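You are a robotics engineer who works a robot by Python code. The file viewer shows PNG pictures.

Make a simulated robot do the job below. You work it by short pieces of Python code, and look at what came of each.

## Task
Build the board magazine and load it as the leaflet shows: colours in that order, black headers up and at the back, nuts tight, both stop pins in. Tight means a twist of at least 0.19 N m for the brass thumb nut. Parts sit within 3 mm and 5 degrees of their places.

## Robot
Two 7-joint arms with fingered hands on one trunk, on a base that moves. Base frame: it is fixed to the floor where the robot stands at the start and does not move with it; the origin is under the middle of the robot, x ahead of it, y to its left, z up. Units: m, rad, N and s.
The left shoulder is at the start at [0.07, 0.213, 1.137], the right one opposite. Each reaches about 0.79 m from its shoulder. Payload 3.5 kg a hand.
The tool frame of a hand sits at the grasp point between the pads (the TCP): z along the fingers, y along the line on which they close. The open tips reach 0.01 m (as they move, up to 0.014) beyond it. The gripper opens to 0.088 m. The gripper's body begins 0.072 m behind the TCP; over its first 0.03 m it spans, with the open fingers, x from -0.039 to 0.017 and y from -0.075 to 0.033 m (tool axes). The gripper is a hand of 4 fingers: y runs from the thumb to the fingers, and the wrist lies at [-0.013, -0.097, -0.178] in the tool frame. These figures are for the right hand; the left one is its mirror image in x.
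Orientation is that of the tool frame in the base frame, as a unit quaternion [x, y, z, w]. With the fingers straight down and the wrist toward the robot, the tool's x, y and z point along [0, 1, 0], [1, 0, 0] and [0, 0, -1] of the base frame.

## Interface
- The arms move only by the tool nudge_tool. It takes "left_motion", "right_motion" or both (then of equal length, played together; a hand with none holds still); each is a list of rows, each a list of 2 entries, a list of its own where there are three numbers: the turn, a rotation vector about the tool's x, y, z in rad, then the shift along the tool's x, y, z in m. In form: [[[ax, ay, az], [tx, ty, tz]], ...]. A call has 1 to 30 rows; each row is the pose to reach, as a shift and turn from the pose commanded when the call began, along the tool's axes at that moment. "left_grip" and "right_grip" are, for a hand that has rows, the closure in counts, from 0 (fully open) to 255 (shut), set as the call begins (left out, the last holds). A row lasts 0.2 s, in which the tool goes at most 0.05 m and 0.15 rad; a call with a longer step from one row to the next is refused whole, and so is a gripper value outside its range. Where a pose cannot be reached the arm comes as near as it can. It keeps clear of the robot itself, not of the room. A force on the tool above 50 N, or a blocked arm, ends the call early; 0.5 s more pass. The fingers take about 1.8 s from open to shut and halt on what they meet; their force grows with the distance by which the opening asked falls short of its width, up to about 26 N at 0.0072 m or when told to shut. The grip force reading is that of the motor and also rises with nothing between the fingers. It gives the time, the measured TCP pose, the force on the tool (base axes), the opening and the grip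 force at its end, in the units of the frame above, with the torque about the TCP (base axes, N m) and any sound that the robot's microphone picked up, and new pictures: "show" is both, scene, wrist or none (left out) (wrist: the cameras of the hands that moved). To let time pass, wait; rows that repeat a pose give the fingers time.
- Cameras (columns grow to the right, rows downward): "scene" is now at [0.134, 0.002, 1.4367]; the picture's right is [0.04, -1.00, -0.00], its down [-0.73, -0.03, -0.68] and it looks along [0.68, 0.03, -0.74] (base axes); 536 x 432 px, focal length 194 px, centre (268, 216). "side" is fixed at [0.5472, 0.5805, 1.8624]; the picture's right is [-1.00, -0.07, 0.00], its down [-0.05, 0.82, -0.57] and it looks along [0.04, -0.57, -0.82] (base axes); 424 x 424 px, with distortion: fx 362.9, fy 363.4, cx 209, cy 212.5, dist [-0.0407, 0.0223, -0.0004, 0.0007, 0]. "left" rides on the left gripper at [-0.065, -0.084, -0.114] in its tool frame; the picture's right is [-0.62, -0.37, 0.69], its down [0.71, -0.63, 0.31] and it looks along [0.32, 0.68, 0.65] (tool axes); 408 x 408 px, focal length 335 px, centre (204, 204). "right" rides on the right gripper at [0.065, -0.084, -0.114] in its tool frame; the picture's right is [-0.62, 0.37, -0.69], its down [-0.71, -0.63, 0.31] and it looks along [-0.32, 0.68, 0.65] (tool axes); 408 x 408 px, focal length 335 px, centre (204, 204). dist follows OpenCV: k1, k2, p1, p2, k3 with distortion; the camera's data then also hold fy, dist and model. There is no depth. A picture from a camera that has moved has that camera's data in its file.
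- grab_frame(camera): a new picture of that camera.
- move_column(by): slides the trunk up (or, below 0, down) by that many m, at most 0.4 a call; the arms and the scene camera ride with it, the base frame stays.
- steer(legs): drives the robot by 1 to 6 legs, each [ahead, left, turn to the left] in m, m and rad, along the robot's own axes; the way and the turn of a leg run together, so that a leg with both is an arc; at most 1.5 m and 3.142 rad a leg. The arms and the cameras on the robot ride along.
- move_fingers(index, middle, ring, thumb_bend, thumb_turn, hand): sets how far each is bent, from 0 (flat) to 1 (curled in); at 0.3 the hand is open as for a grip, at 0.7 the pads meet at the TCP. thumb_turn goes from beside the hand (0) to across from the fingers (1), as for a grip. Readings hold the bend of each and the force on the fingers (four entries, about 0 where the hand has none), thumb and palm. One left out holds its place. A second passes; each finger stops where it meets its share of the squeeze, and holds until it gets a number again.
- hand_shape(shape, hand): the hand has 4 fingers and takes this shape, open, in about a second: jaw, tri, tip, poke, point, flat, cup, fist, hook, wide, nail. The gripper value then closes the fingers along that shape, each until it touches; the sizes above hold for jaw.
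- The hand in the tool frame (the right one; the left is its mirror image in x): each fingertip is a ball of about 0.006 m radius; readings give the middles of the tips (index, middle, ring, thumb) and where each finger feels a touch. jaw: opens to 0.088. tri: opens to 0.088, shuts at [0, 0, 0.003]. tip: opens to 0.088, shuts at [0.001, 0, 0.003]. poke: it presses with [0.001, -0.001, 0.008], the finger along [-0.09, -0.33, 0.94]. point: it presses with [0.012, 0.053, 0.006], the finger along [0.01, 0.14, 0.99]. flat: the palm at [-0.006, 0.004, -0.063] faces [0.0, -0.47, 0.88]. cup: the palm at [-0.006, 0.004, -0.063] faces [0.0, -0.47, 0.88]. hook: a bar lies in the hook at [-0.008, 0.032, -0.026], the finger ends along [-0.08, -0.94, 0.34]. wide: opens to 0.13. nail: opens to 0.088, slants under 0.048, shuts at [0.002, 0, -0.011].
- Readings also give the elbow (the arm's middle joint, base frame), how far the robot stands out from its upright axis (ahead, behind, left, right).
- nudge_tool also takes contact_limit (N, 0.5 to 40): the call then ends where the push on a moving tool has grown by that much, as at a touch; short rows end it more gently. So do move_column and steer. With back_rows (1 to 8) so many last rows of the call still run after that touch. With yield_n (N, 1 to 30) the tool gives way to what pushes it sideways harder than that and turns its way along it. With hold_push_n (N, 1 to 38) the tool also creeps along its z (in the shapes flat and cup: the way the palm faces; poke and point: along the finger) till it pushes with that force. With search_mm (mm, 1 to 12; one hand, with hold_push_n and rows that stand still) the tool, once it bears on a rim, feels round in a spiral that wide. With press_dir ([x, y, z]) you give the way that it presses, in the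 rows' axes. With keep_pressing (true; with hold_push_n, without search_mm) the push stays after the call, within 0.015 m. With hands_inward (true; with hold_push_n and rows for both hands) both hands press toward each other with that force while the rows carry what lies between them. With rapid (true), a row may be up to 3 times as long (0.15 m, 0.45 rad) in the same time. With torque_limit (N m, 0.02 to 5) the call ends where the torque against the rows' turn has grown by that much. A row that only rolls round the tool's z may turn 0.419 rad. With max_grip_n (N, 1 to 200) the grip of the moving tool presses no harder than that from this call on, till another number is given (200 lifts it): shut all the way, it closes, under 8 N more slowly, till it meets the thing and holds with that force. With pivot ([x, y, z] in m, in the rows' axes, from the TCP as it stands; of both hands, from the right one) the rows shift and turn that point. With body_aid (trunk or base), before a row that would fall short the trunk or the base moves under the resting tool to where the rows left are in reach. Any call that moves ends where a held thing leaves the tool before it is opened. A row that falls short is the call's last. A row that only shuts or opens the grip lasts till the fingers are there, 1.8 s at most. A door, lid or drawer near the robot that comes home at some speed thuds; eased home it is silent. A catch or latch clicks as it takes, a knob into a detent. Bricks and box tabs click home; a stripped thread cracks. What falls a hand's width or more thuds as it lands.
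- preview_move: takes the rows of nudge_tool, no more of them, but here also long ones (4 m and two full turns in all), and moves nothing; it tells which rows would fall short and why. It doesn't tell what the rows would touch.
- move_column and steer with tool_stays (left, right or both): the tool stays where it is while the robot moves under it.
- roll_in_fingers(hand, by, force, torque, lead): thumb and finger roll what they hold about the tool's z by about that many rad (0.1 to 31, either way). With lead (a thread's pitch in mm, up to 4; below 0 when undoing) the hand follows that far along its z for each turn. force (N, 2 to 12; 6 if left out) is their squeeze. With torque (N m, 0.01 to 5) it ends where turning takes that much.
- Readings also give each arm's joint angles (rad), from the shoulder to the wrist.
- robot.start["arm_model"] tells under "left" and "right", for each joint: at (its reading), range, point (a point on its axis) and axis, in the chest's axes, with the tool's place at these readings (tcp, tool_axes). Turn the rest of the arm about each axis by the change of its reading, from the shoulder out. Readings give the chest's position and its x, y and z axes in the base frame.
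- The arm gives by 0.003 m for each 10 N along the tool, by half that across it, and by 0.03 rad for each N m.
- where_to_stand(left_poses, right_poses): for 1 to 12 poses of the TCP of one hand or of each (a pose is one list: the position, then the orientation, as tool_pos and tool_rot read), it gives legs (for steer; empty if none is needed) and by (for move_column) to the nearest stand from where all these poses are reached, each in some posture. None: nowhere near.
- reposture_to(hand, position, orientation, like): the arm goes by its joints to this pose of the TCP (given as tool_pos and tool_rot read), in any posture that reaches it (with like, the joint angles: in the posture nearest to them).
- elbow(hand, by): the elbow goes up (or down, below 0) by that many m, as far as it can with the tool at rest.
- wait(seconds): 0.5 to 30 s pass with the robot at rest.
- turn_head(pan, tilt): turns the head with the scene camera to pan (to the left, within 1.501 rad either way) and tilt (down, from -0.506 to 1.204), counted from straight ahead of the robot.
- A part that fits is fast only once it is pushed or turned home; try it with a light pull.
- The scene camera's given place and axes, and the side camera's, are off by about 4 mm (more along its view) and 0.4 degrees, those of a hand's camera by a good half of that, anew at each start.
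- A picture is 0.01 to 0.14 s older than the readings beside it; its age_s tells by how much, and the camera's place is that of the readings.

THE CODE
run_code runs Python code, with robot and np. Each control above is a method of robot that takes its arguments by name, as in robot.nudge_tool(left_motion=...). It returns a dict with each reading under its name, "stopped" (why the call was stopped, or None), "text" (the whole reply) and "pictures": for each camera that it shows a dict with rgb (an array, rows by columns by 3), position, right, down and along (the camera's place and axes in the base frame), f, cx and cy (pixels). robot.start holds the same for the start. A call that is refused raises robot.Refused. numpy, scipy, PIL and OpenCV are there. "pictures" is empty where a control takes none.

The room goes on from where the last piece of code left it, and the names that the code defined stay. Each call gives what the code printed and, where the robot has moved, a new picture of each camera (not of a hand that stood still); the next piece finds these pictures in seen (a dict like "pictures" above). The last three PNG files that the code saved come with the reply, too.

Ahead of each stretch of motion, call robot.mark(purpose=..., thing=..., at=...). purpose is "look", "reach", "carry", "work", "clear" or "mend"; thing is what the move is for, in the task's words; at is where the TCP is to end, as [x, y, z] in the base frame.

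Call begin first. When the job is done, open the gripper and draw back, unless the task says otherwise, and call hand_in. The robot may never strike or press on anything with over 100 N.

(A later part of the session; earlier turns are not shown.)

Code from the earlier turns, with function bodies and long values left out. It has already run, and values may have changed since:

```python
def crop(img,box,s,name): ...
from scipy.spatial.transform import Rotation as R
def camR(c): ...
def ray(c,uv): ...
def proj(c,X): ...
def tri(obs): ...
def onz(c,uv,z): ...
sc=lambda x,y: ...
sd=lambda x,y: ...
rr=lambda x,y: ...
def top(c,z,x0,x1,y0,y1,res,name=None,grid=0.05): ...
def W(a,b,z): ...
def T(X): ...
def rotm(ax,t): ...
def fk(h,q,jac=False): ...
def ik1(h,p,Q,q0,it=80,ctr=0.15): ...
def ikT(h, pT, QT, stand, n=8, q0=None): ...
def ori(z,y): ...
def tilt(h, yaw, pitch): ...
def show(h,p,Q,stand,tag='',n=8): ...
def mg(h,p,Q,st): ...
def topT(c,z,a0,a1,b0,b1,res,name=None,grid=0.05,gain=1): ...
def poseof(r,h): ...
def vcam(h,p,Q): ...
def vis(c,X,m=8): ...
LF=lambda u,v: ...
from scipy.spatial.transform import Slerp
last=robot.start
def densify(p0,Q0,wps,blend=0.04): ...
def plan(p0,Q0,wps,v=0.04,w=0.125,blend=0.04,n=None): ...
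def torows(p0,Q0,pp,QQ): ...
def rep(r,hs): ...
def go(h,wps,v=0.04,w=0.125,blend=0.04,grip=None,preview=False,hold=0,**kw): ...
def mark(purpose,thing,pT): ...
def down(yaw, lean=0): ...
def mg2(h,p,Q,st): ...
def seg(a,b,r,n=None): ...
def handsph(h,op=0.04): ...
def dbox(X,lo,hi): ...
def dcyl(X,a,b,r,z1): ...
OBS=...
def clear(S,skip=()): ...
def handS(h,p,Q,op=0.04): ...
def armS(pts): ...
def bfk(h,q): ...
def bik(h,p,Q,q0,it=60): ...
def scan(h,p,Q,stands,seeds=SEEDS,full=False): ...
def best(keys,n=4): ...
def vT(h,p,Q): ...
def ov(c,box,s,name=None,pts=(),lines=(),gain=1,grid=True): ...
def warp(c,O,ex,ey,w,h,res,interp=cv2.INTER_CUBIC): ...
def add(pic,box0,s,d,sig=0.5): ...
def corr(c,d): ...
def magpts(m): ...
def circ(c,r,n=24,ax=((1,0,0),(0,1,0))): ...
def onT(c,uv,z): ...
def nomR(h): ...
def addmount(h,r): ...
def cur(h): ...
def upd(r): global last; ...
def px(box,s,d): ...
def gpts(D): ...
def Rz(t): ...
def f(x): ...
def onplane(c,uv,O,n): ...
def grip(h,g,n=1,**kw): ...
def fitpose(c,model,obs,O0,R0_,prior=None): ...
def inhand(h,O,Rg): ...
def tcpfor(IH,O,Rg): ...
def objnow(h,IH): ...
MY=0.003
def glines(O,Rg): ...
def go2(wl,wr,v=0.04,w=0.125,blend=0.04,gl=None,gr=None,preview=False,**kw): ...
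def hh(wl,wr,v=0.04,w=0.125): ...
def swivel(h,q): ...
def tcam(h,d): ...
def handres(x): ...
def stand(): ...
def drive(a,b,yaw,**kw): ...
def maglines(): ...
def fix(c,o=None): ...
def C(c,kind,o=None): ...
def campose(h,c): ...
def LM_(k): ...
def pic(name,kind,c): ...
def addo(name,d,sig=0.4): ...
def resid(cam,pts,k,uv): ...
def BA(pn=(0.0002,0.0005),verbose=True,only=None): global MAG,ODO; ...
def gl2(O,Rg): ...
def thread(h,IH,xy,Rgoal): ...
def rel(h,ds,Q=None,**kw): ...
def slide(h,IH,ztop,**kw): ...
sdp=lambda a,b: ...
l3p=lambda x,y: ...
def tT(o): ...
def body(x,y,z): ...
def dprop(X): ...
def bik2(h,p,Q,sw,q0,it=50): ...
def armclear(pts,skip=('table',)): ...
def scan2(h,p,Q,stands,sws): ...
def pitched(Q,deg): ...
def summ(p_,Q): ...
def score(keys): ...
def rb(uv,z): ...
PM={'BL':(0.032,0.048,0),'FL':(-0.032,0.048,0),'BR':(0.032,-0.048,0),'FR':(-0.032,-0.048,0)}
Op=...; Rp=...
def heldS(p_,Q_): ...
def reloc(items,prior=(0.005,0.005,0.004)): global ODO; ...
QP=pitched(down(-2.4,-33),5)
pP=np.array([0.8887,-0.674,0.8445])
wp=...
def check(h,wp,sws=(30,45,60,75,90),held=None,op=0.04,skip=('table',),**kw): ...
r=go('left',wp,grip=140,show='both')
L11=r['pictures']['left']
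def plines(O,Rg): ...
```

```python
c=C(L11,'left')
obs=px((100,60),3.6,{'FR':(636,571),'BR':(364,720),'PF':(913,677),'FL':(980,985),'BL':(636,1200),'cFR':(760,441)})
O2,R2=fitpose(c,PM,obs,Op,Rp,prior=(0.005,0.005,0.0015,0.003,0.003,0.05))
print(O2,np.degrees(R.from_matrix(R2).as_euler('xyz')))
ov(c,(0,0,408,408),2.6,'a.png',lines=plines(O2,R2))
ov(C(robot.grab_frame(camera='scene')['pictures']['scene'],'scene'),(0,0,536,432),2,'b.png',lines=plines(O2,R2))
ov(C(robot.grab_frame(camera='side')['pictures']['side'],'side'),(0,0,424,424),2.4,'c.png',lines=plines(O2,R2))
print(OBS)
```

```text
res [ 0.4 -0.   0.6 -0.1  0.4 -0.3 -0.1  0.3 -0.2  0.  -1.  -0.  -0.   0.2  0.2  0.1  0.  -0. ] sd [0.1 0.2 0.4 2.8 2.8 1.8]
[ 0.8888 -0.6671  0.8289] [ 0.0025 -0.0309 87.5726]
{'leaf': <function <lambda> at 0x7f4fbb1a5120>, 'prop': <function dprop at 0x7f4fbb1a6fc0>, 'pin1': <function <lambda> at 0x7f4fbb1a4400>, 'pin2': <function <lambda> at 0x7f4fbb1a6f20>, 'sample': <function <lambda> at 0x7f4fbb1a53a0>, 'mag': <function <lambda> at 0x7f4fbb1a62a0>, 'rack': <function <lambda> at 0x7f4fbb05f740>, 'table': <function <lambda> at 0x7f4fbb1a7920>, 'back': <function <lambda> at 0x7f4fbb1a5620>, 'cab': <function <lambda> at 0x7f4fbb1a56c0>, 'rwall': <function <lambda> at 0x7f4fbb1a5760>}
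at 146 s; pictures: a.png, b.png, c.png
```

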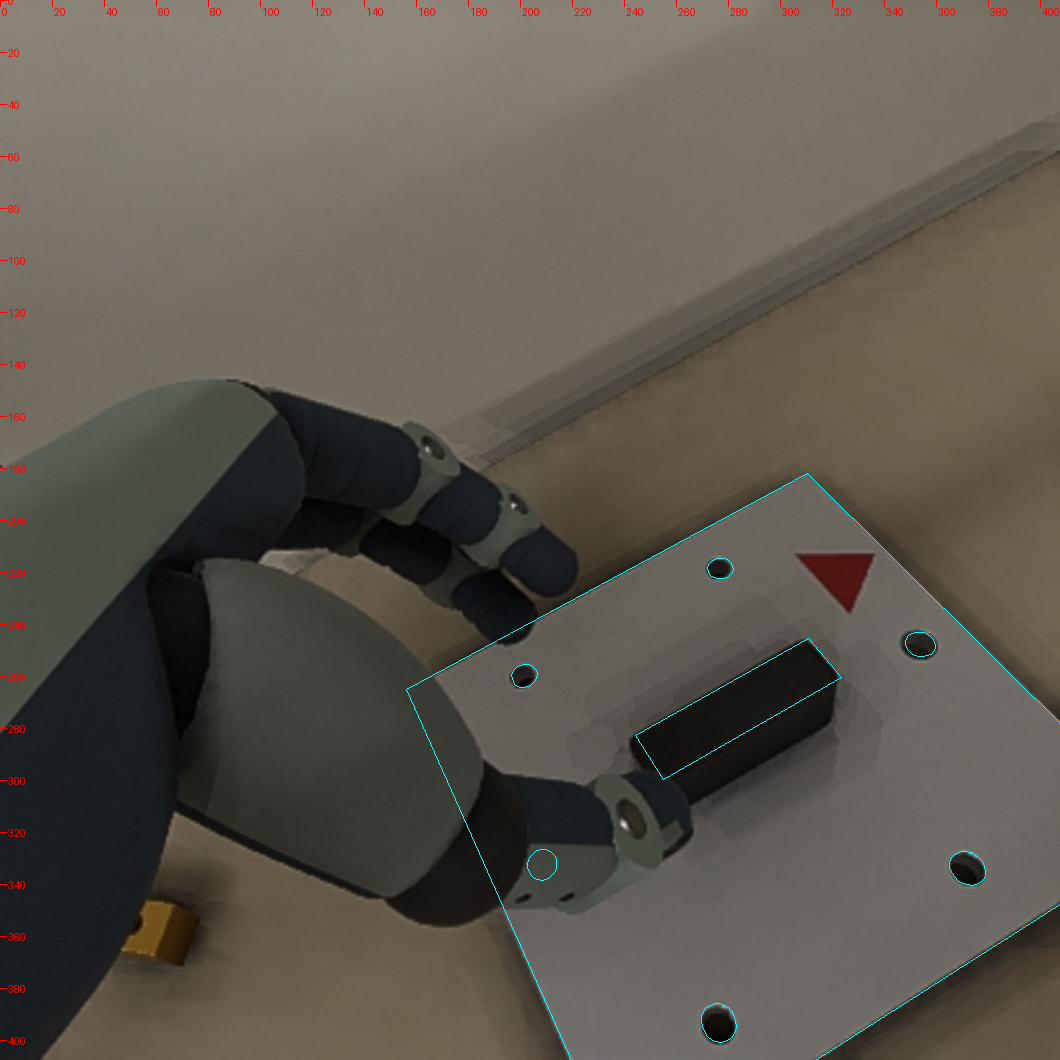

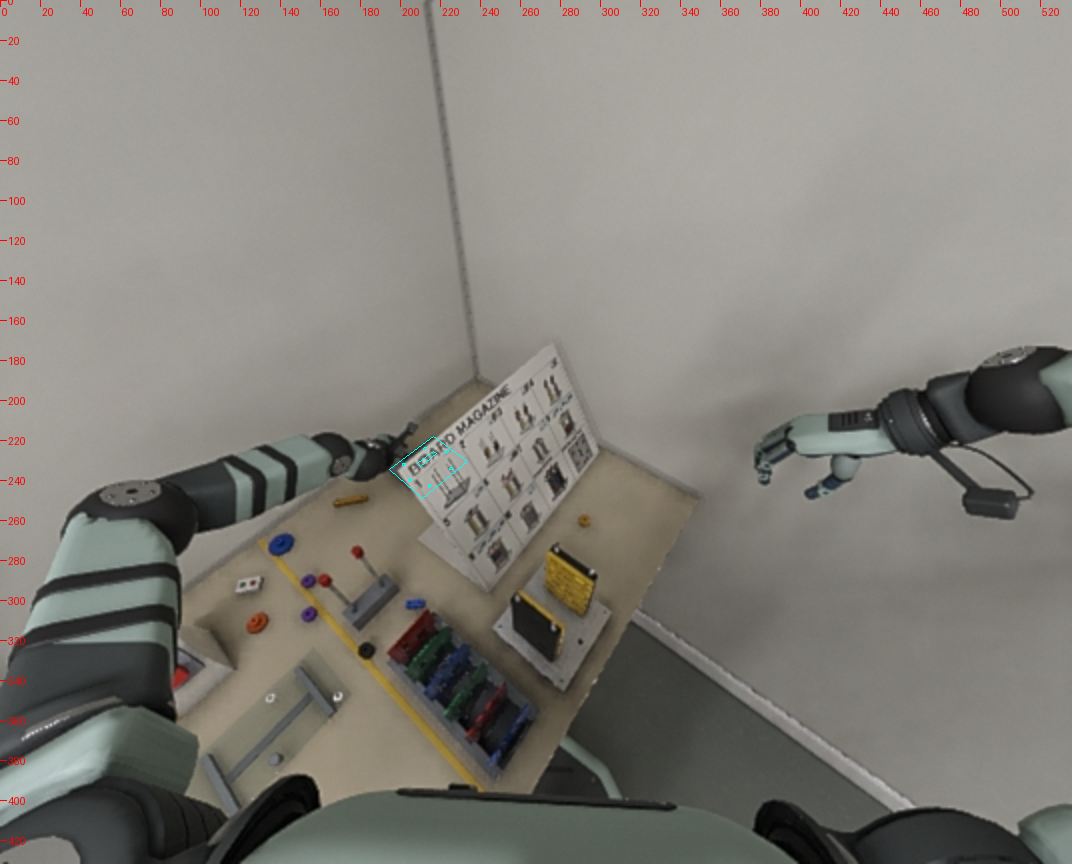

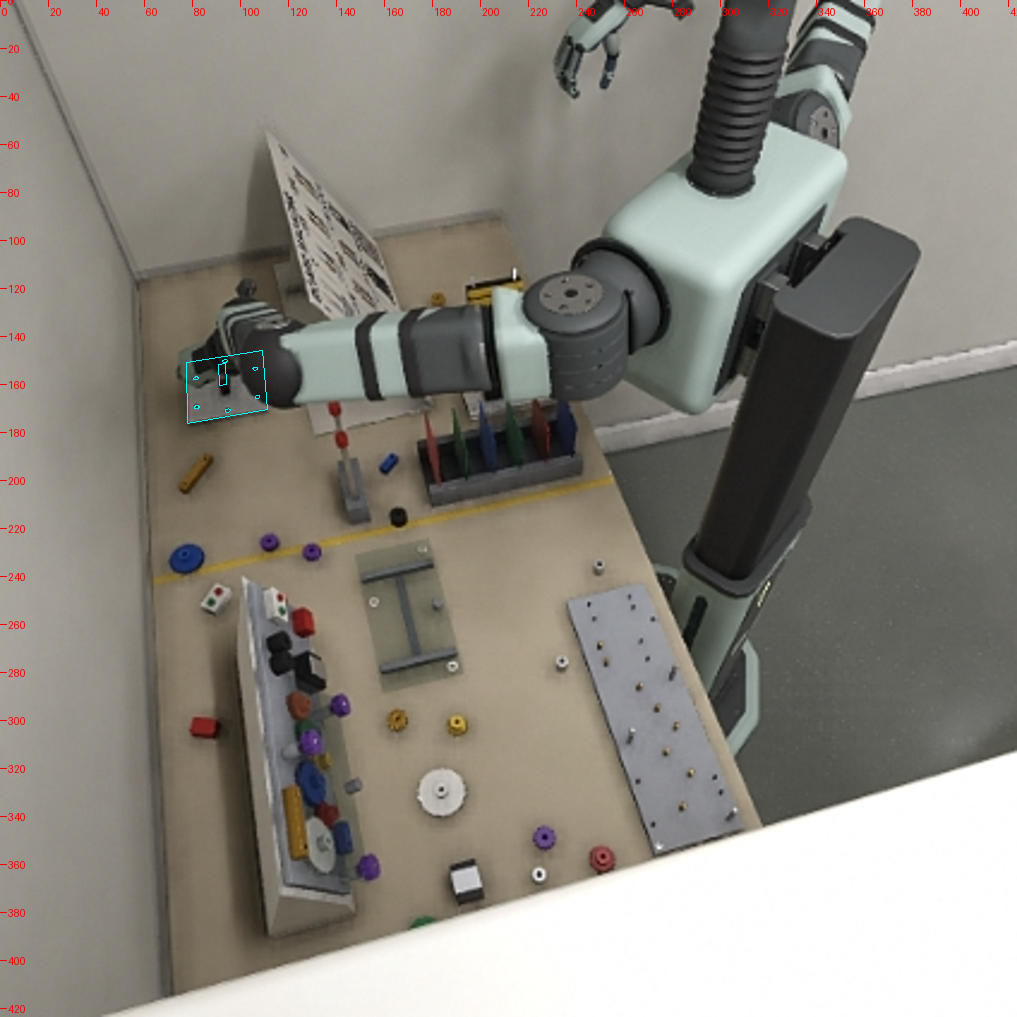

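```python
Op,Rp=O2,R2
pP=Op+Rp@np.array([-0.005,0,0.0162]);print(pP)
mark('reach','lid',pP)
r=go('left',[(pP+[0,0.012,0.022],QP),(pP,QP)],v=0.012,blend=0.01,contact_limit=5)
L12=r['pictures']['left'] if 'left' in r['pictures'] else robot.grab_frame(camera='left')['pictures']['left']
print(r['left_fingertips'])
ov(C(L12,'left'),(100,100,408,408),3.4,'a.png',lines=plines(Op,Rp))
```

```text
[ 0.8886 -0.6721  0.8451]
left t149.7 T [ 0.8893 -0.6709  0.847 ] F [ 1.   0.3 -0.9] M [0.04 0.03 0.  ] w 0.0395 gf 0.0 ff [0.1, 0.0, 0.1, 0.1, 0.0, 0.0] q [ 1.29  0.52  1.13  0.9   0.33  0.34 -0.08] stopped: None
    left joints allow a turn about the tool's z of: [1.047, -0.524]
    err mm [ 2.6 -0.1  1.4] deg [-0.24 -0.24  0.05]
[[-0.007, 0.0258, 0.0023], [0.0064, 0.0265, 0.0037], [0.0202, -0.006, -0.0457], [-0.0001, -0.0254, 0.0021]]
at 150 s; pictures: scene, left, side, a.png
```

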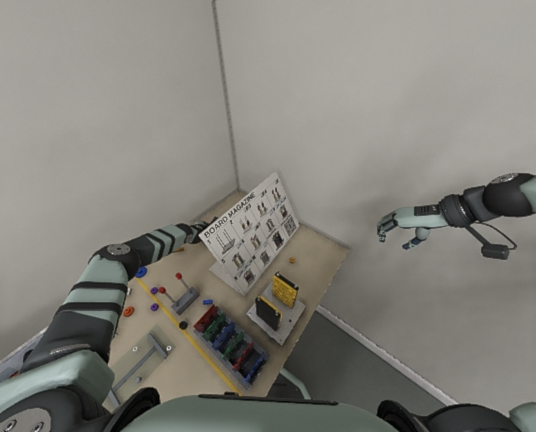

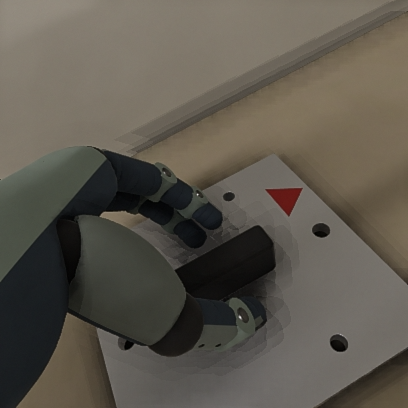

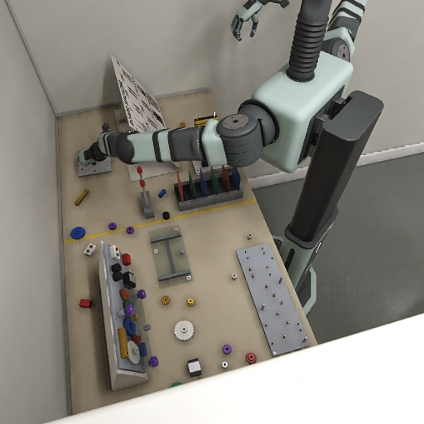

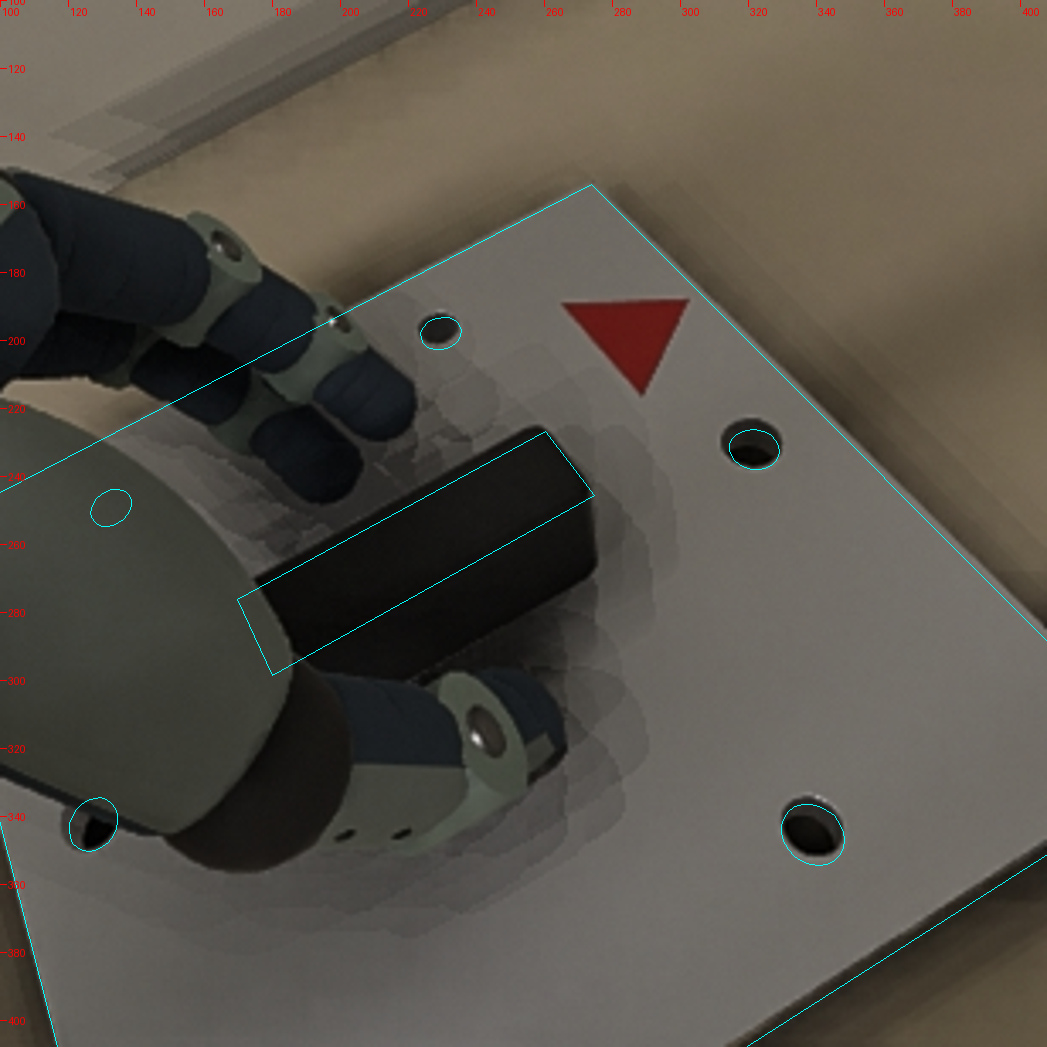

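```python
mark('reach','lid',pP)
r=rel('left',[(-0.0018,0,-0.0012)]*7,left_grip=255)
print(r['left_fingertips'],cur('left')[0])
L13=robot.grab_frame(camera='left')['pictures']['left']
ov(C(L13,'left'),(100,100,408,408),3.4,'a.png',lines=plines(Op,Rp))
```

```text
left t152.2 T [ 0.8879 -0.6714  0.8443] F [ 0.7 -1.2 -1.1] M [-0.02 -0.07  0.  ] w 0.0084 gf 26.1 ff [13.0, 12.3, 0.0, 0.0, 23.9, 0.1] q [ 1.29  0.53  1.13  0.92  0.33  0.36 -0.08] stopped: None
    left_mean force: [0.74, 0.25, 0.05] | left_touch: [[-0.0092, 0.0061, 0.0031], [0.008, 0.0056, 0.0028], -, [0.0006, -0.0079, 0.0025]] | right_mean force: [0.17, 0.0, 0.1] | left joints allow a turn about the tool's z of: [0.873, -0.524]
[[-0.0092, 0.0087, 0.0035], [0.008, 0.0092, 0.0034], [0.0207, -0.0067, -0.0518], [-0.0005, -0.0101, 0.0022]] [ 0.8869 -0.6714  0.8455]
at 152 s; pictures: scene, left, side, a.png
```

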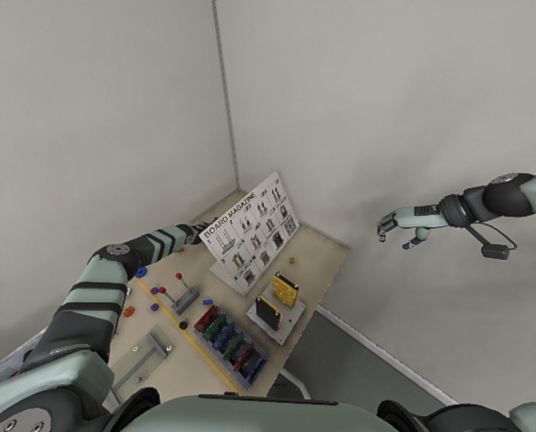

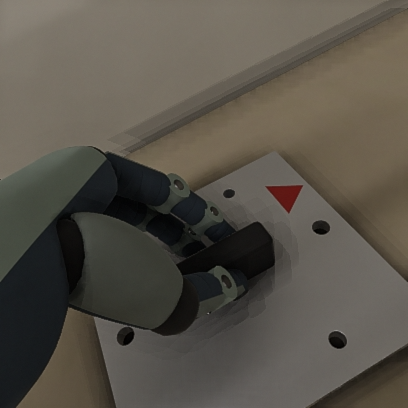

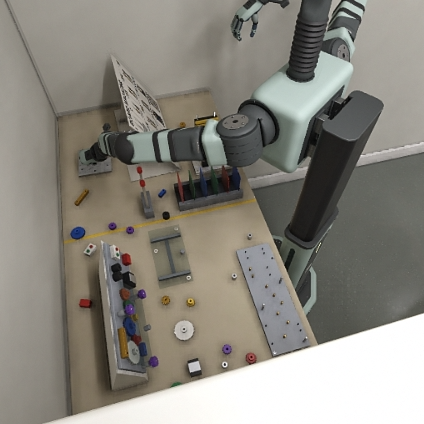

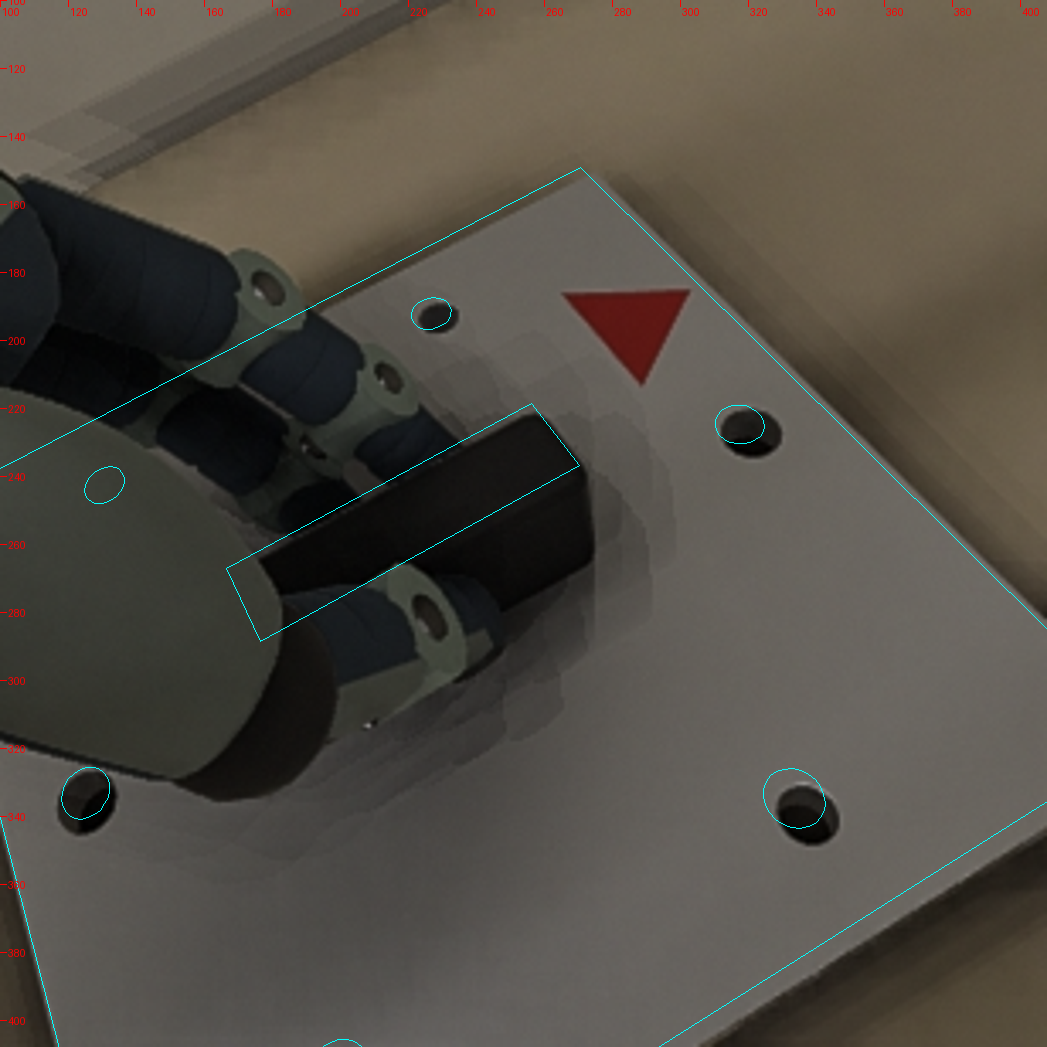

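```python
c=C(L13,'left')
obs=px((100,100),3.4,{'FR':(437,316),'PF':(751,432),'FL':(807,813),'BL':(340,1060),'PB':(87,802),'cFR':(587,175)})
del obs['BL']
O3,R3=fitpose(c,PM,obs,Op,Rp,prior=(0.005,0.005,0.002,0.02,0.02,0.05))
print(O3,np.degrees(R.from_matrix(R3).as_euler('xyz')))
IHL=inhand('left',O3,R3)
def heldlid(p,Q):
    O=p+Q@IHL[0];Rg=Q@IHL[1]
    g=np.array([(x,y,-0.003) for x in np.linspace(-0.073,0.063,7) for y in np.linspace(-0.0625,0.0625,7)])
    return np.c_[O+g@Rg.T,np.full(len(g),0.003)]
pH,QH=tcpfor(IHL,[0.4524,-0.5745,1.025],Rz(MY));print(pH,QH)
p0,Q0=cur('left')
wp=[(p0+[0,0.012,0.035],Q0),(p0+[-0.005,0.06,0.12],Q0),((0.865,-0.55,1.06),Rz(np.radians(-10))@Q0),((0.80,-0.52,1.15),Rz(np.radians(-30))@Q0),((0.64,-0.54,1.15),Rz(np.radians(-60))@Q0),(pH+[0.02,0,0.05],QH),(pH,QH)]
check('left',wp,held=heldlid)
```

```text
res [ 0.2  0.5 -0.2  0.2  0.1 -0.2 -0.1 -0.   0.1 -0.4 -0.2 -0.   0.2  0.2 -0.1 -0. ] sd [0.1 0.1 0.3 6.7 7.6 2.5]
[ 0.8866 -0.6672  0.8299] [-0.2117 -0.6423 87.476 ]
[ 0.4484 -0.5751  1.0406] [[ 0.8301 -0.0428 -0.5559]
 [ 0.0032 -0.9967  0.0815]
 [-0.5576 -0.0695 -0.8272]]
[ 0.887 -0.666  0.862] 72 prop [0.69 0.68 0.67 0.66 0.66] [25. 33. 40. 47. 49.] (np.float64(0.064), 'prop')
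[ 0.884 -0.634  0.926] 48 leaf [0.9  1.03 0.98 0.91 0.72] [44. 46. 46. 46. 46.] (np.float64(0.078), 'back')
[ 0.877 -0.594  0.993] 68 leaf [0.87 0.9  0.9  0.76 0.64] [78. 78. 78. 78. 78.] (np.float64(0.082), 'back')
[ 0.862 -0.554  1.057] 95 leaf [0.55 0.61 0.71 0.67 0.48] [145. 145. 145. 145. 145.] (np.float64(0.068), 'leaf')
[ 0.822 -0.53   1.119] 73 leaf [0.26 0.26 0.37 0.59 0.38] [191. 191. 191. 191. 191.] (np.float64(0.015), 'leaf')
[ 0.762 -0.525  1.15 ] 63 leaf [0.12 0.1  0.18 0.47 0.37] [222. 222. 222. 222. 215.] (np.float64(0.041), 'leaf')
[ 0.688 -0.534  1.15 ] 40 leaf [0.12 0.13 0.24 0.36 0.38] [214. 214. 214. 214. 211.] (np.float64(0.042), 'leaf')
[ 0.612 -0.546  1.14 ] 73 leaf [0.19 0.25 0.27 0.28 0.3 ] [196. 196. 196. 196. 196.] (np.float64(0.041), 'leaf')
[ 0.54  -0.56   1.115] 51 prop [0.25 0.25 0.25 0.26 0.27] [175. 175. 175. 175. 175.] (np.float64(0.054), 'prop')
[ 0.47  -0.574  1.086] 57 mag [0.28 0.28 0.28 0.29 0.31] [156. 156. 156. 156. 156.] (np.float64(0.058), 'prop')
[ 0.448 -0.575  1.041] 12 mag [0.29 0.29 0.29 0.3  0.31] [111. 111. 111. 111. 111.] (np.float64(0.015), 'mag')
[ 0.448 -0.575  1.041] 12 mag [0.29 0.29 0.29 0.3  0.31] [111. 111. 111. 111. 111.] (np.float64(0.015), 'mag')
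21 rows; every row is in reach
left fingertips at the last pose, as now bent (base frame): [[0.605, -0.412, 1.042], [0.618, -0.408, 1.033], [0.654, -0.384, 1.072], [0.607, -0.39, 1.039]]
at 152 s; pictures: scene, side
```

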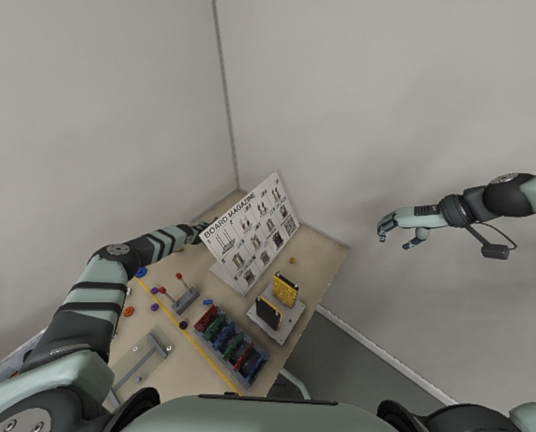

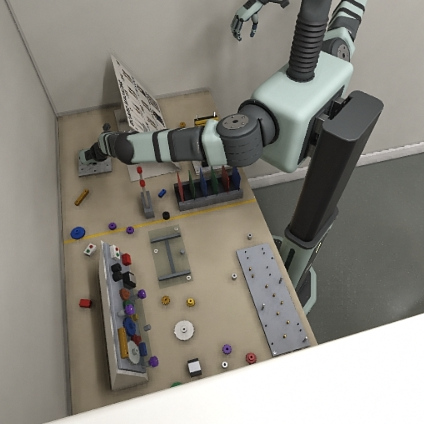

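```python
wp1=[(p0+[0,0.010,0.035],Q0),(p0+[-0.003,0.06,0.12],Q0),((0.872,-0.555,1.06),Rz(np.radians(-8))@Q0)]
mark('carry','lid',pH)
r=go('left',wp1,v=0.028,blend=0.03)
print(r['left_fingertips'])
L14=robot.grab_frame(camera='left')['pictures']['left']
ov(C(L14,'left'),(0,0,408,408),2.6,'a.png',lines=plines(*objnow('left',IHL)))
```

```text
left t154.9 T [ 0.8727 -0.555   1.0597] F [ 0.   0.4 -4.8] M [-0.02 -0.03  0.01] w 0.0081 gf 26.3 ff [16.0, 10.7, 0.0, 0.1, 25.8, 0.1] q [ 1.87  1.17  1.2   1.78  0.81  0.37 -0.13] stopped: None
    left_touch: [[-0.0057, 0.0082, 0.0029], [0.0111, 0.0027, 0.0027], -, [-0.0027, -0.0081, 0.0017]] | left joints allow a turn about the tool's z of: [2.793, -1.571]
    err mm [ 0.3 -0.6  1.3] deg [ 0.3   0.23 -0.17]
[[-0.0056, 0.01, 0.0036], [0.0123, 0.0059, 0.0013], [0.0213, -0.0039, -0.0553], [-0.0031, -0.0116, 0.0029]]
at 155 s; pictures: scene, left, side, a.png
```

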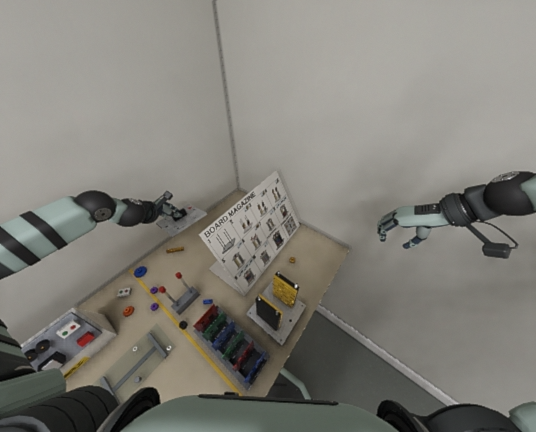

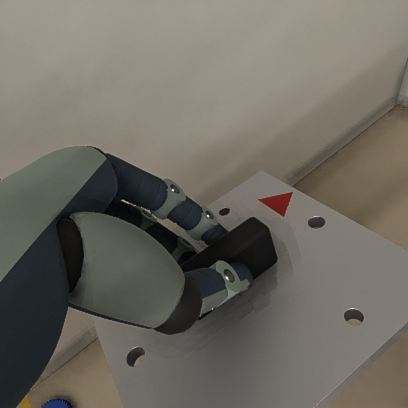

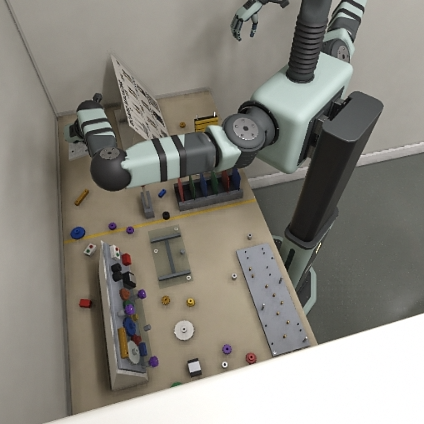

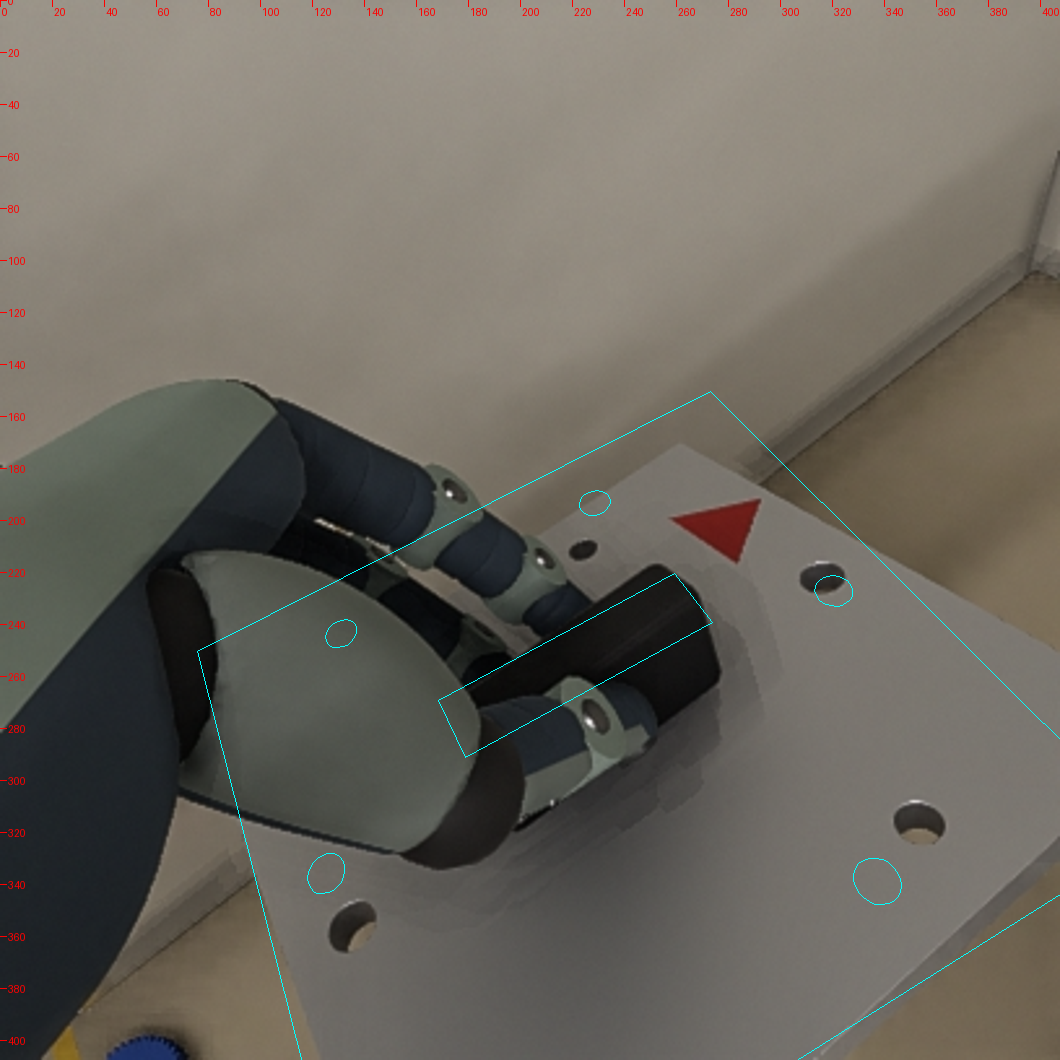

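```python
c=C(L14,'left')
obs=px((0,0),2.6,{'FR':(583,549),'PF':(822,578),'FL':(919,822),'PB':(353,926),'cFR':(680,443),'tri':(738,563)})
O4,R4=fitpose(c,PM,obs,*objnow('left',IHL))
print(O4,np.degrees(R.from_matrix(R4).as_euler('xyz')),np.degrees(R.from_matrix(R4@objnow('left',IHL)[1].T).as_rotvec()))
IH0=IHL;IHL=inhand('left',O4,R4)
print('in tool',np.degrees(R.from_matrix(IHL[1]@IH0[1].T).as_rotvec()),IHL[0]-IH0[0])
L15=robot.grab_frame(camera='left')['pictures']['left']
ov(C(L15,'left'),(0,0,408,408),2.6,'a.png',lines=plines(O4,R4))
pH,QH=tcpfor(IHL,[0.4524,-0.5745,1.025],Rz(MY));print(pH,QH)
p,Q=cur('left')
for k,t in zip(('ind','mid','ring','thumb'),last['left_fingertips']): print(k,R4.T@(p+Q@np.array(t)-O4))
print(last['text'])
```

```text
res [ -1.5   3.5  -1.9   6.5   0.6   1.8   0.6  -2.5  -4.6   7.2   6.  -16.2] sd [0.1 0.1 0.3 4.6 5.2 2. ]
[ 0.8682 -0.5527  1.0436] [11.2938 -7.9698 88.6101] [ 8.2032 10.408  10.1382]
in tool [  4.3261   4.8575 -15.3653] [-0.0007 -0.0037  0.0033]
[ 0.4521 -0.5751  1.0434] [[ 0.7452 -0.2103 -0.6328]
 [-0.2576 -0.9661  0.0178]
 [-0.6151  0.1498 -0.7741]]
ind [-0.0089 -0.0087  0.0205]
mid [ 0.0068 -0.0094  0.0107]
ring [ 0.0514 -0.0034  0.0475]
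thumb [-0.002   0.0115  0.0163]
time: 154.9
left_tool_pos: [1.005, -0.2442, 1.0597]
left_tool_rot: [0.635, 0.717, -0.217, 0.188]
left_wrist_force: [-0.1, 0.4, -4.8]
left_wrist_torque: [-0.01, -0.03, 0.01]
left_gripper_width: 0.0081
left_finger_force: 26.3
left_shape: tri
left_bend: [0.66, 0.7, 1.0, 0.64, 1.0]
left_finger forces: [16.0, 10.7, 0.0, 0.1, 25.8, 0.1]
left_fingertips: [[-0.0056, 0.01, 0.0036], [0.0123, 0.0059, 0.0013], [0.0213, -0.0039, -0.0553], [-0.0031, -0.0116, 0.0029]]
left_touch: [[-0.0057, 0.0082, 0.0029], [0.0111, 0.0027, 0.0027], -, [-0.0027, -0.0081, 0.0017]]
left_joint angles: [1.871, 1.166, 1.197, 1.784, 0.806, 0.37, -0.127]
left_elbow: [0.78, 0.0904, 1.2905]
right_tool_pos: [0.5039, -0.6519, 1.1753]
right_tool_rot: [0.513, 0.859, 0.0, -0.002]
right_wrist_force: [0.1, -0.1, 0.0]
right_wrist_torque: [-0.01, 0.01, 0.0]
right_gripper_width: 0.0372
right_finger_force: 0.1
right_shape: jaw
right_bend: [0.54, 0.54, 0.54, 0.53, 1.0]
right_finger forces: [0.0, 0.0, 0.0, 0.0, 0.1, 0.1]
right_fingertips: [[0.0054, 0.0237, 0.0029], [-0.008, 0.0243, 0.0033], [-0.0228, 0.0243, 0.0002], [0.0002, -0.0252, 0.0023]]
right_joint angles: [2.531, 1.281, 1.019, 1.918, 1.19, -0.639, -1.847]
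right_elbow: [0.1696, -0.654, 1.3382]
left joints allow a turn about the tool's z of: [2.793, -1.571]
trunk travel left (down, up): [-0.825, 0.015]
robot x, y, heading: [0.3359, -0.1722, -0.62]
stands out: [0.612, 0.265, 0.544, 0.558]
chest position: [0.3396, -0.1748, 1.2603]
chest axes: [[0.8131, -0.5821, -0.0031], [0.5821, 0.8131, -0.0003], [0.0027, -0.0015, 1.0]]
head pan, tilt: [0.038, 0.824]
at 155 s; pictures: a.png
```

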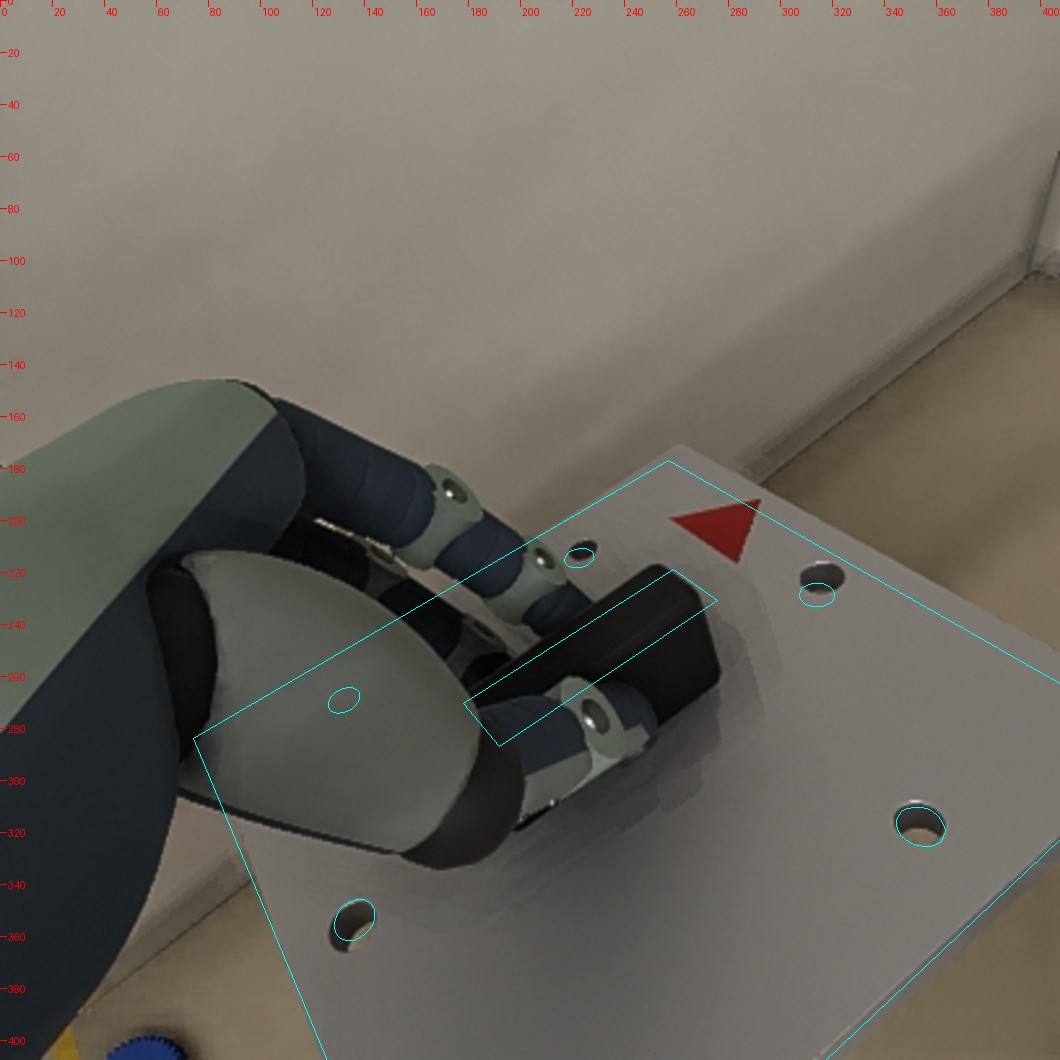

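```python
obs=px((0,0),2.6,{'FR':(583,549),'PF':(822,578),'FL':(919,822),'PB':(353,926),'cFR':(680,443),'tri':(761,498)})
O4,R4=fitpose(c,PM,obs,O4,R4)
print(O4,np.degrees(R.from_matrix(R4).as_euler('xyz')))
IHL=inhand('left',O4,R4)
print('in tool',np.degrees(R.from_matrix(IHL[1]@IH0[1].T).as_rotvec()),IHL[0]-IH0[0])
ov(C(L15,'left'),(0,0,408,408),2.6,'a.png',lines=plines(O4,R4))
pH,QH=tcpfor(IHL,[0.4524,-0.5745,1.025],Rz(MY));print(pH,QH)
for k,t in zip(('ind','mid','ring','thumb'),last['left_fingertips']): print(k,R4.T@(p+Q@np.array(t)-O4))
p0,Q0=cur('left')
Qm=lambda d:Rz(np.radians(d))@QH
wp=[((0.87,-0.53,1.13),Qm(72)),((0.80,-0.51,1.17),Qm(55)),((0.64,-0.54,1.16),Qm(28)),(pH+[0.02,0,0.05],QH),(pH,QH)]
check('left',wp,held=heldlid)
```

```text
res [ 0.4  0.   0.5 -0.7 -0.3  0.1 -0.1 -0.  -0.9 -0.3  0.3  0.8] sd [0.1 0.1 0.3 4.6 5.1 1.7]
[ 0.868  -0.5517  1.046 ] [13.7405 -1.5615 87.4436]
in tool [  6.9127  -1.5196 -14.4254] [-0.0012 -0.0044  0.0009]
[ 0.4492 -0.5752  1.0411] [[ 0.8161 -0.1844 -0.5478]
 [-0.2463 -0.9683 -0.041 ]
 [-0.5228  0.1684 -0.8356]]
ind [-0.0116 -0.0091  0.0177]
mid [ 0.005  -0.0095  0.0095]
ring [ 0.0452 -0.0001  0.0505]
thumb [-0.0051  0.0112  0.0133]
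[ 0.872 -0.552  1.072] 99 back [0.51 0.57 0.71 0.67 0.47] [154. 154. 154. 154. 154.] (np.float64(0.07), 'leaf')
[ 0.869 -0.536  1.114] 99 back [0.34 0.34 0.43 0.63 0.58] [181. 181. 181. 181. 181.] (np.float64(0.059), 'leaf')
[ 0.829 -0.518  1.153] 99 leaf [0.15 0.09 0.09 0.28 0.54] [193. 193. 193. 193. 193.] (np.float64(0.048), 'leaf')
[ 0.761 -0.517  1.168] 77 leaf [ 0.06 -1.   -1.    0.1   0.41] [219. 218. 218. 219. 219.] (np.float64(0.059), 'leaf')
[ 0.684 -0.532  1.163] 60 leaf [0.1  0.06 0.08 0.29 0.31] [212. 212. 212. 212. 212.] (np.float64(0.054), 'leaf')
[ 0.61  -0.546  1.148] 90 prop [0.2  0.21 0.22 0.23 0.24] [193. 193. 193. 193. 193.] (np.float64(0.048), 'leaf')
[ 0.539 -0.561  1.119] 62 prop [0.21 0.21 0.21 0.21 0.22] [165. 165. 165. 165. 165.] (np.float64(0.057), 'prop')
[ 0.471 -0.574  1.086] 65 mag [0.26 0.25 0.25 0.25 0.26] [136. 136. 136. 136. 136.] (np.float64(0.059), 'prop')
[ 0.449 -0.575  1.041] 20 mag [0.28 0.27 0.27 0.27 0.28] [100. 100. 100. 100. 100.] (np.float64(0.015), 'mag')
[ 0.449 -0.575  1.041] 20 mag [0.28 0.27 0.27 0.27 0.28] [100. 100. 100. 100. 100.] (np.float64(0.015), 'mag')
17 rows; every row is in reach
left fingertips at the last pose, as now bent (base frame): [[0.606, -0.412, 1.04], [0.622, -0.407, 1.031], [0.657, -0.385, 1.072], [0.607, -0.391, 1.036]]
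at 155 s; pictures: scene, side, a.png
```

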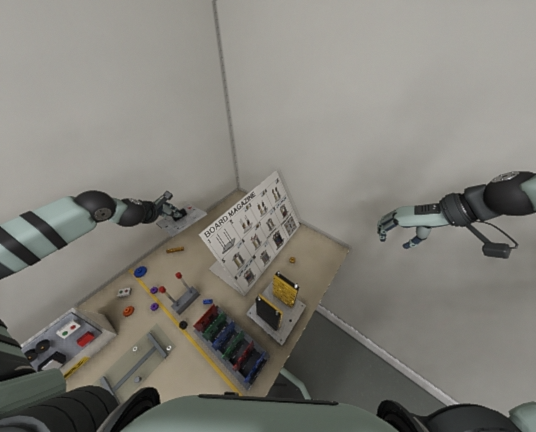

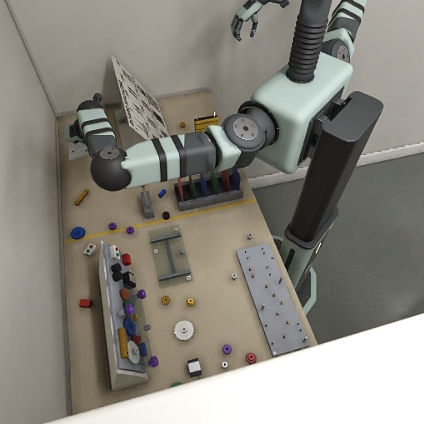

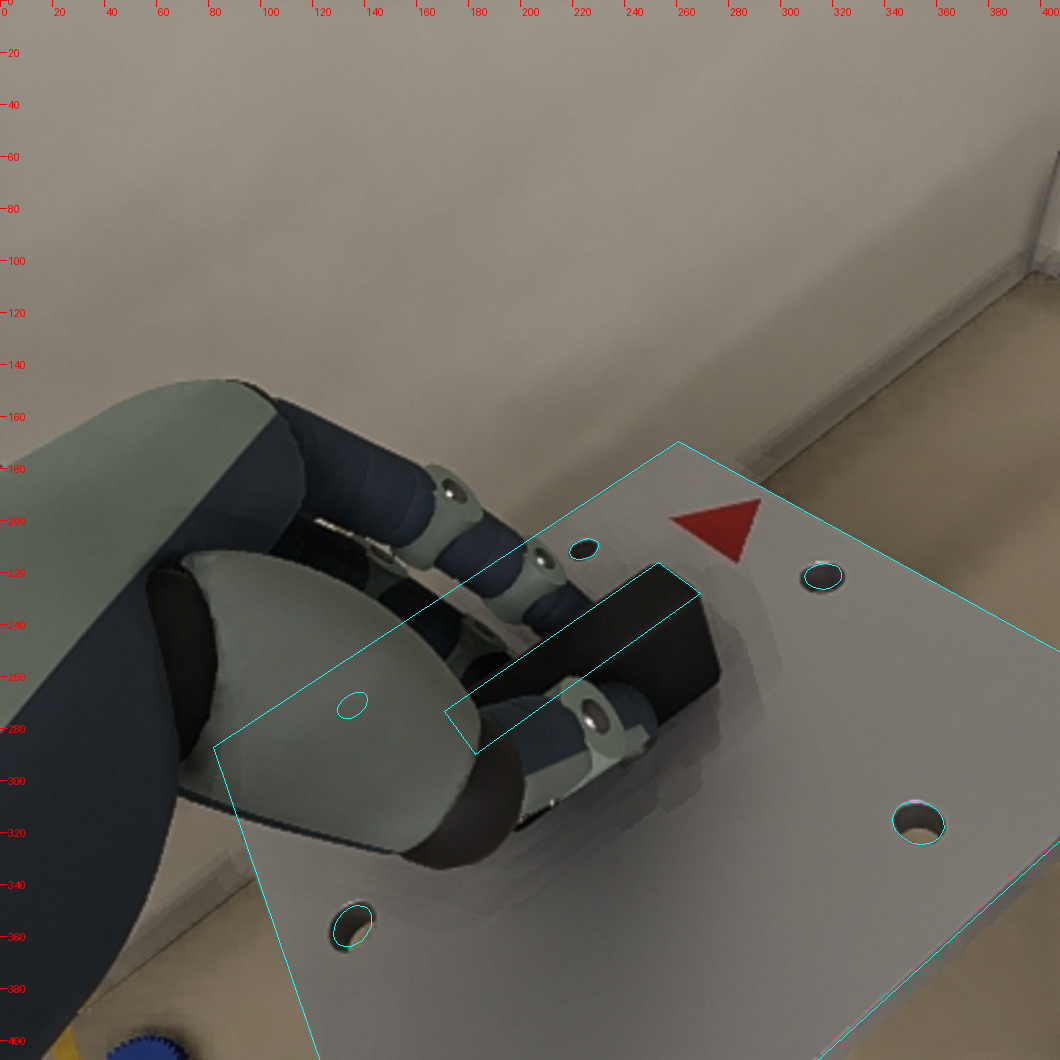

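```python
Qh=lambda d,f:Slerp([0,1],R.from_matrix([Rz(np.radians(d-79.6))@Q0,Rz(np.radians(d))@QH]))(f).as_matrix()
pH,QH=tcpfor(IHL,[0.4524,-0.5745,1.028],Rz(MY))
wp=[((0.865,-0.54,1.125),Qh(70,0.1)),((0.80,-0.53,1.16),Qh(52,0.3)),((0.64,-0.55,1.155),Qh(25,0.7)),(pH+[0.02,0,0.05],QH),(pH,QH)]
check('left',wp,held=heldlid,v=0.03)
```

```text
[ 0.871 -0.553  1.074] 100 back [0.51 0.56 0.73 0.63 0.44] [151. 151. 151. 151. 151.] (np.float64(0.069), 'leaf')
[ 0.858 -0.54   1.123] 105 leaf [0.32 0.34 0.47 0.64 0.4 ] [173. 173. 173. 173. 173.] (np.float64(0.056), 'leaf')
[ 0.815 -0.533  1.151] 86 leaf [0.19 0.18 0.26 0.57 0.43] [187. 187. 187. 187. 187.] (np.float64(0.053), 'leaf')
[ 0.759 -0.535  1.159] 66 leaf [0.15 0.12 0.19 0.48 0.48] [215. 215. 215. 215. 215.] (np.float64(0.047), 'leaf')
[ 0.702 -0.542  1.157] 50 leaf [0.15 0.14 0.22 0.4  0.42] [213. 213. 213. 213. 213.] (np.float64(0.042), 'leaf')
[ 0.645 -0.55   1.153] 67 leaf [0.19 0.2  0.31 0.33 0.34] [198. 198. 198. 198. 198.] (np.float64(0.041), 'leaf')
[ 0.591 -0.557  1.137] 78 prop [0.27 0.26 0.26 0.27 0.28] [178. 178. 178. 178. 178.] (np.float64(0.055), 'leaf')
[ 0.537 -0.565  1.118] 60 prop [0.24 0.24 0.24 0.24 0.25] [162. 162. 162. 162. 162.] (np.float64(0.054), 'prop')
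[ 0.484 -0.573  1.098] 70 prop [0.25 0.25 0.24 0.25 0.26] [149. 149. 149. 149. 149.] (np.float64(0.045), 'prop')
[ 0.454 -0.575  1.056] 35 mag [0.27 0.26 0.26 0.26 0.27] [106. 106. 106. 106. 106.] (np.float64(0.03), 'mag')
[ 0.449 -0.575  1.044] 23 mag [0.28 0.27 0.27 0.27 0.28] [100. 100. 100. 100. 100.] (np.float64(0.018), 'mag')
20 rows; every row is in reach
left fingertips at the last pose, as now bent (base frame): [[0.606, -0.412, 1.043], [0.622, -0.407, 1.034], [0.657, -0.385, 1.075], [0.606, -0.391, 1.039]]
at 155 s; pictures: scene, side
```

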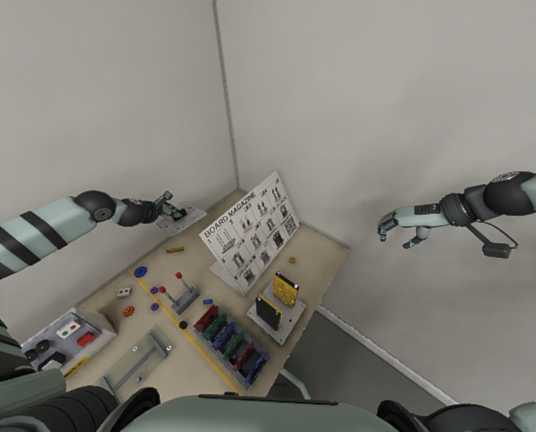

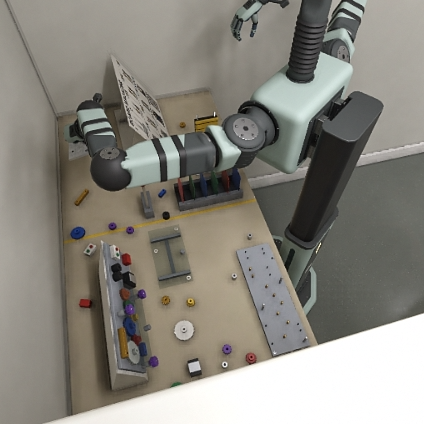

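```python
mark('carry','lid',pH)
r=go('left',wp,v=0.028,w=0.09)
print(r['left_fingertips'])
L16=robot.grab_frame(camera='left')['pictures']['left']
ov(C(L16,'left'),(0,0,408,408),2.6,'a.png',lines=plines(*objnow('left',IHL))+maglines())
S16=robot.grab_frame(camera='scene')['pictures']['scene']
ov(C(S16,'scene'),(220,230,340,350),8,'b.png',lines=plines(*objnow('left',IHL))+maglines())
```

```text
left t160.5 T [ 0.4504 -0.5778  1.0418] F [-1.3  0.5 -4.1] M [-0.   -0.01  0.  ] w 0.006 gf 25.5 ff [10.0, 13.0, 0.1, 0.1, 23.4, 0.0] q [ 1.61  0.8   1.26  2.26  0.35  0.17 -0.97] stopped: None
    left_touch: [[-0.0072, 0.0036, 0.0021], [0.005, 0.0057, 0.003], -, [0.0024, -0.0097, 0.0015]] | left joints allow a turn about the tool's z of: [2.967, -4.363]
    err mm [ 1.2 -1.5 -0.8] deg [ 0.01 -0.29  0.47]
[[-0.0071, 0.0064, 0.0034], [0.0048, 0.0088, 0.0031], [0.0213, -0.0039, -0.0553], [0.0026, -0.0127, 0.0019]]
at 161 s; pictures: scene, left, side, a.png, b.png
```

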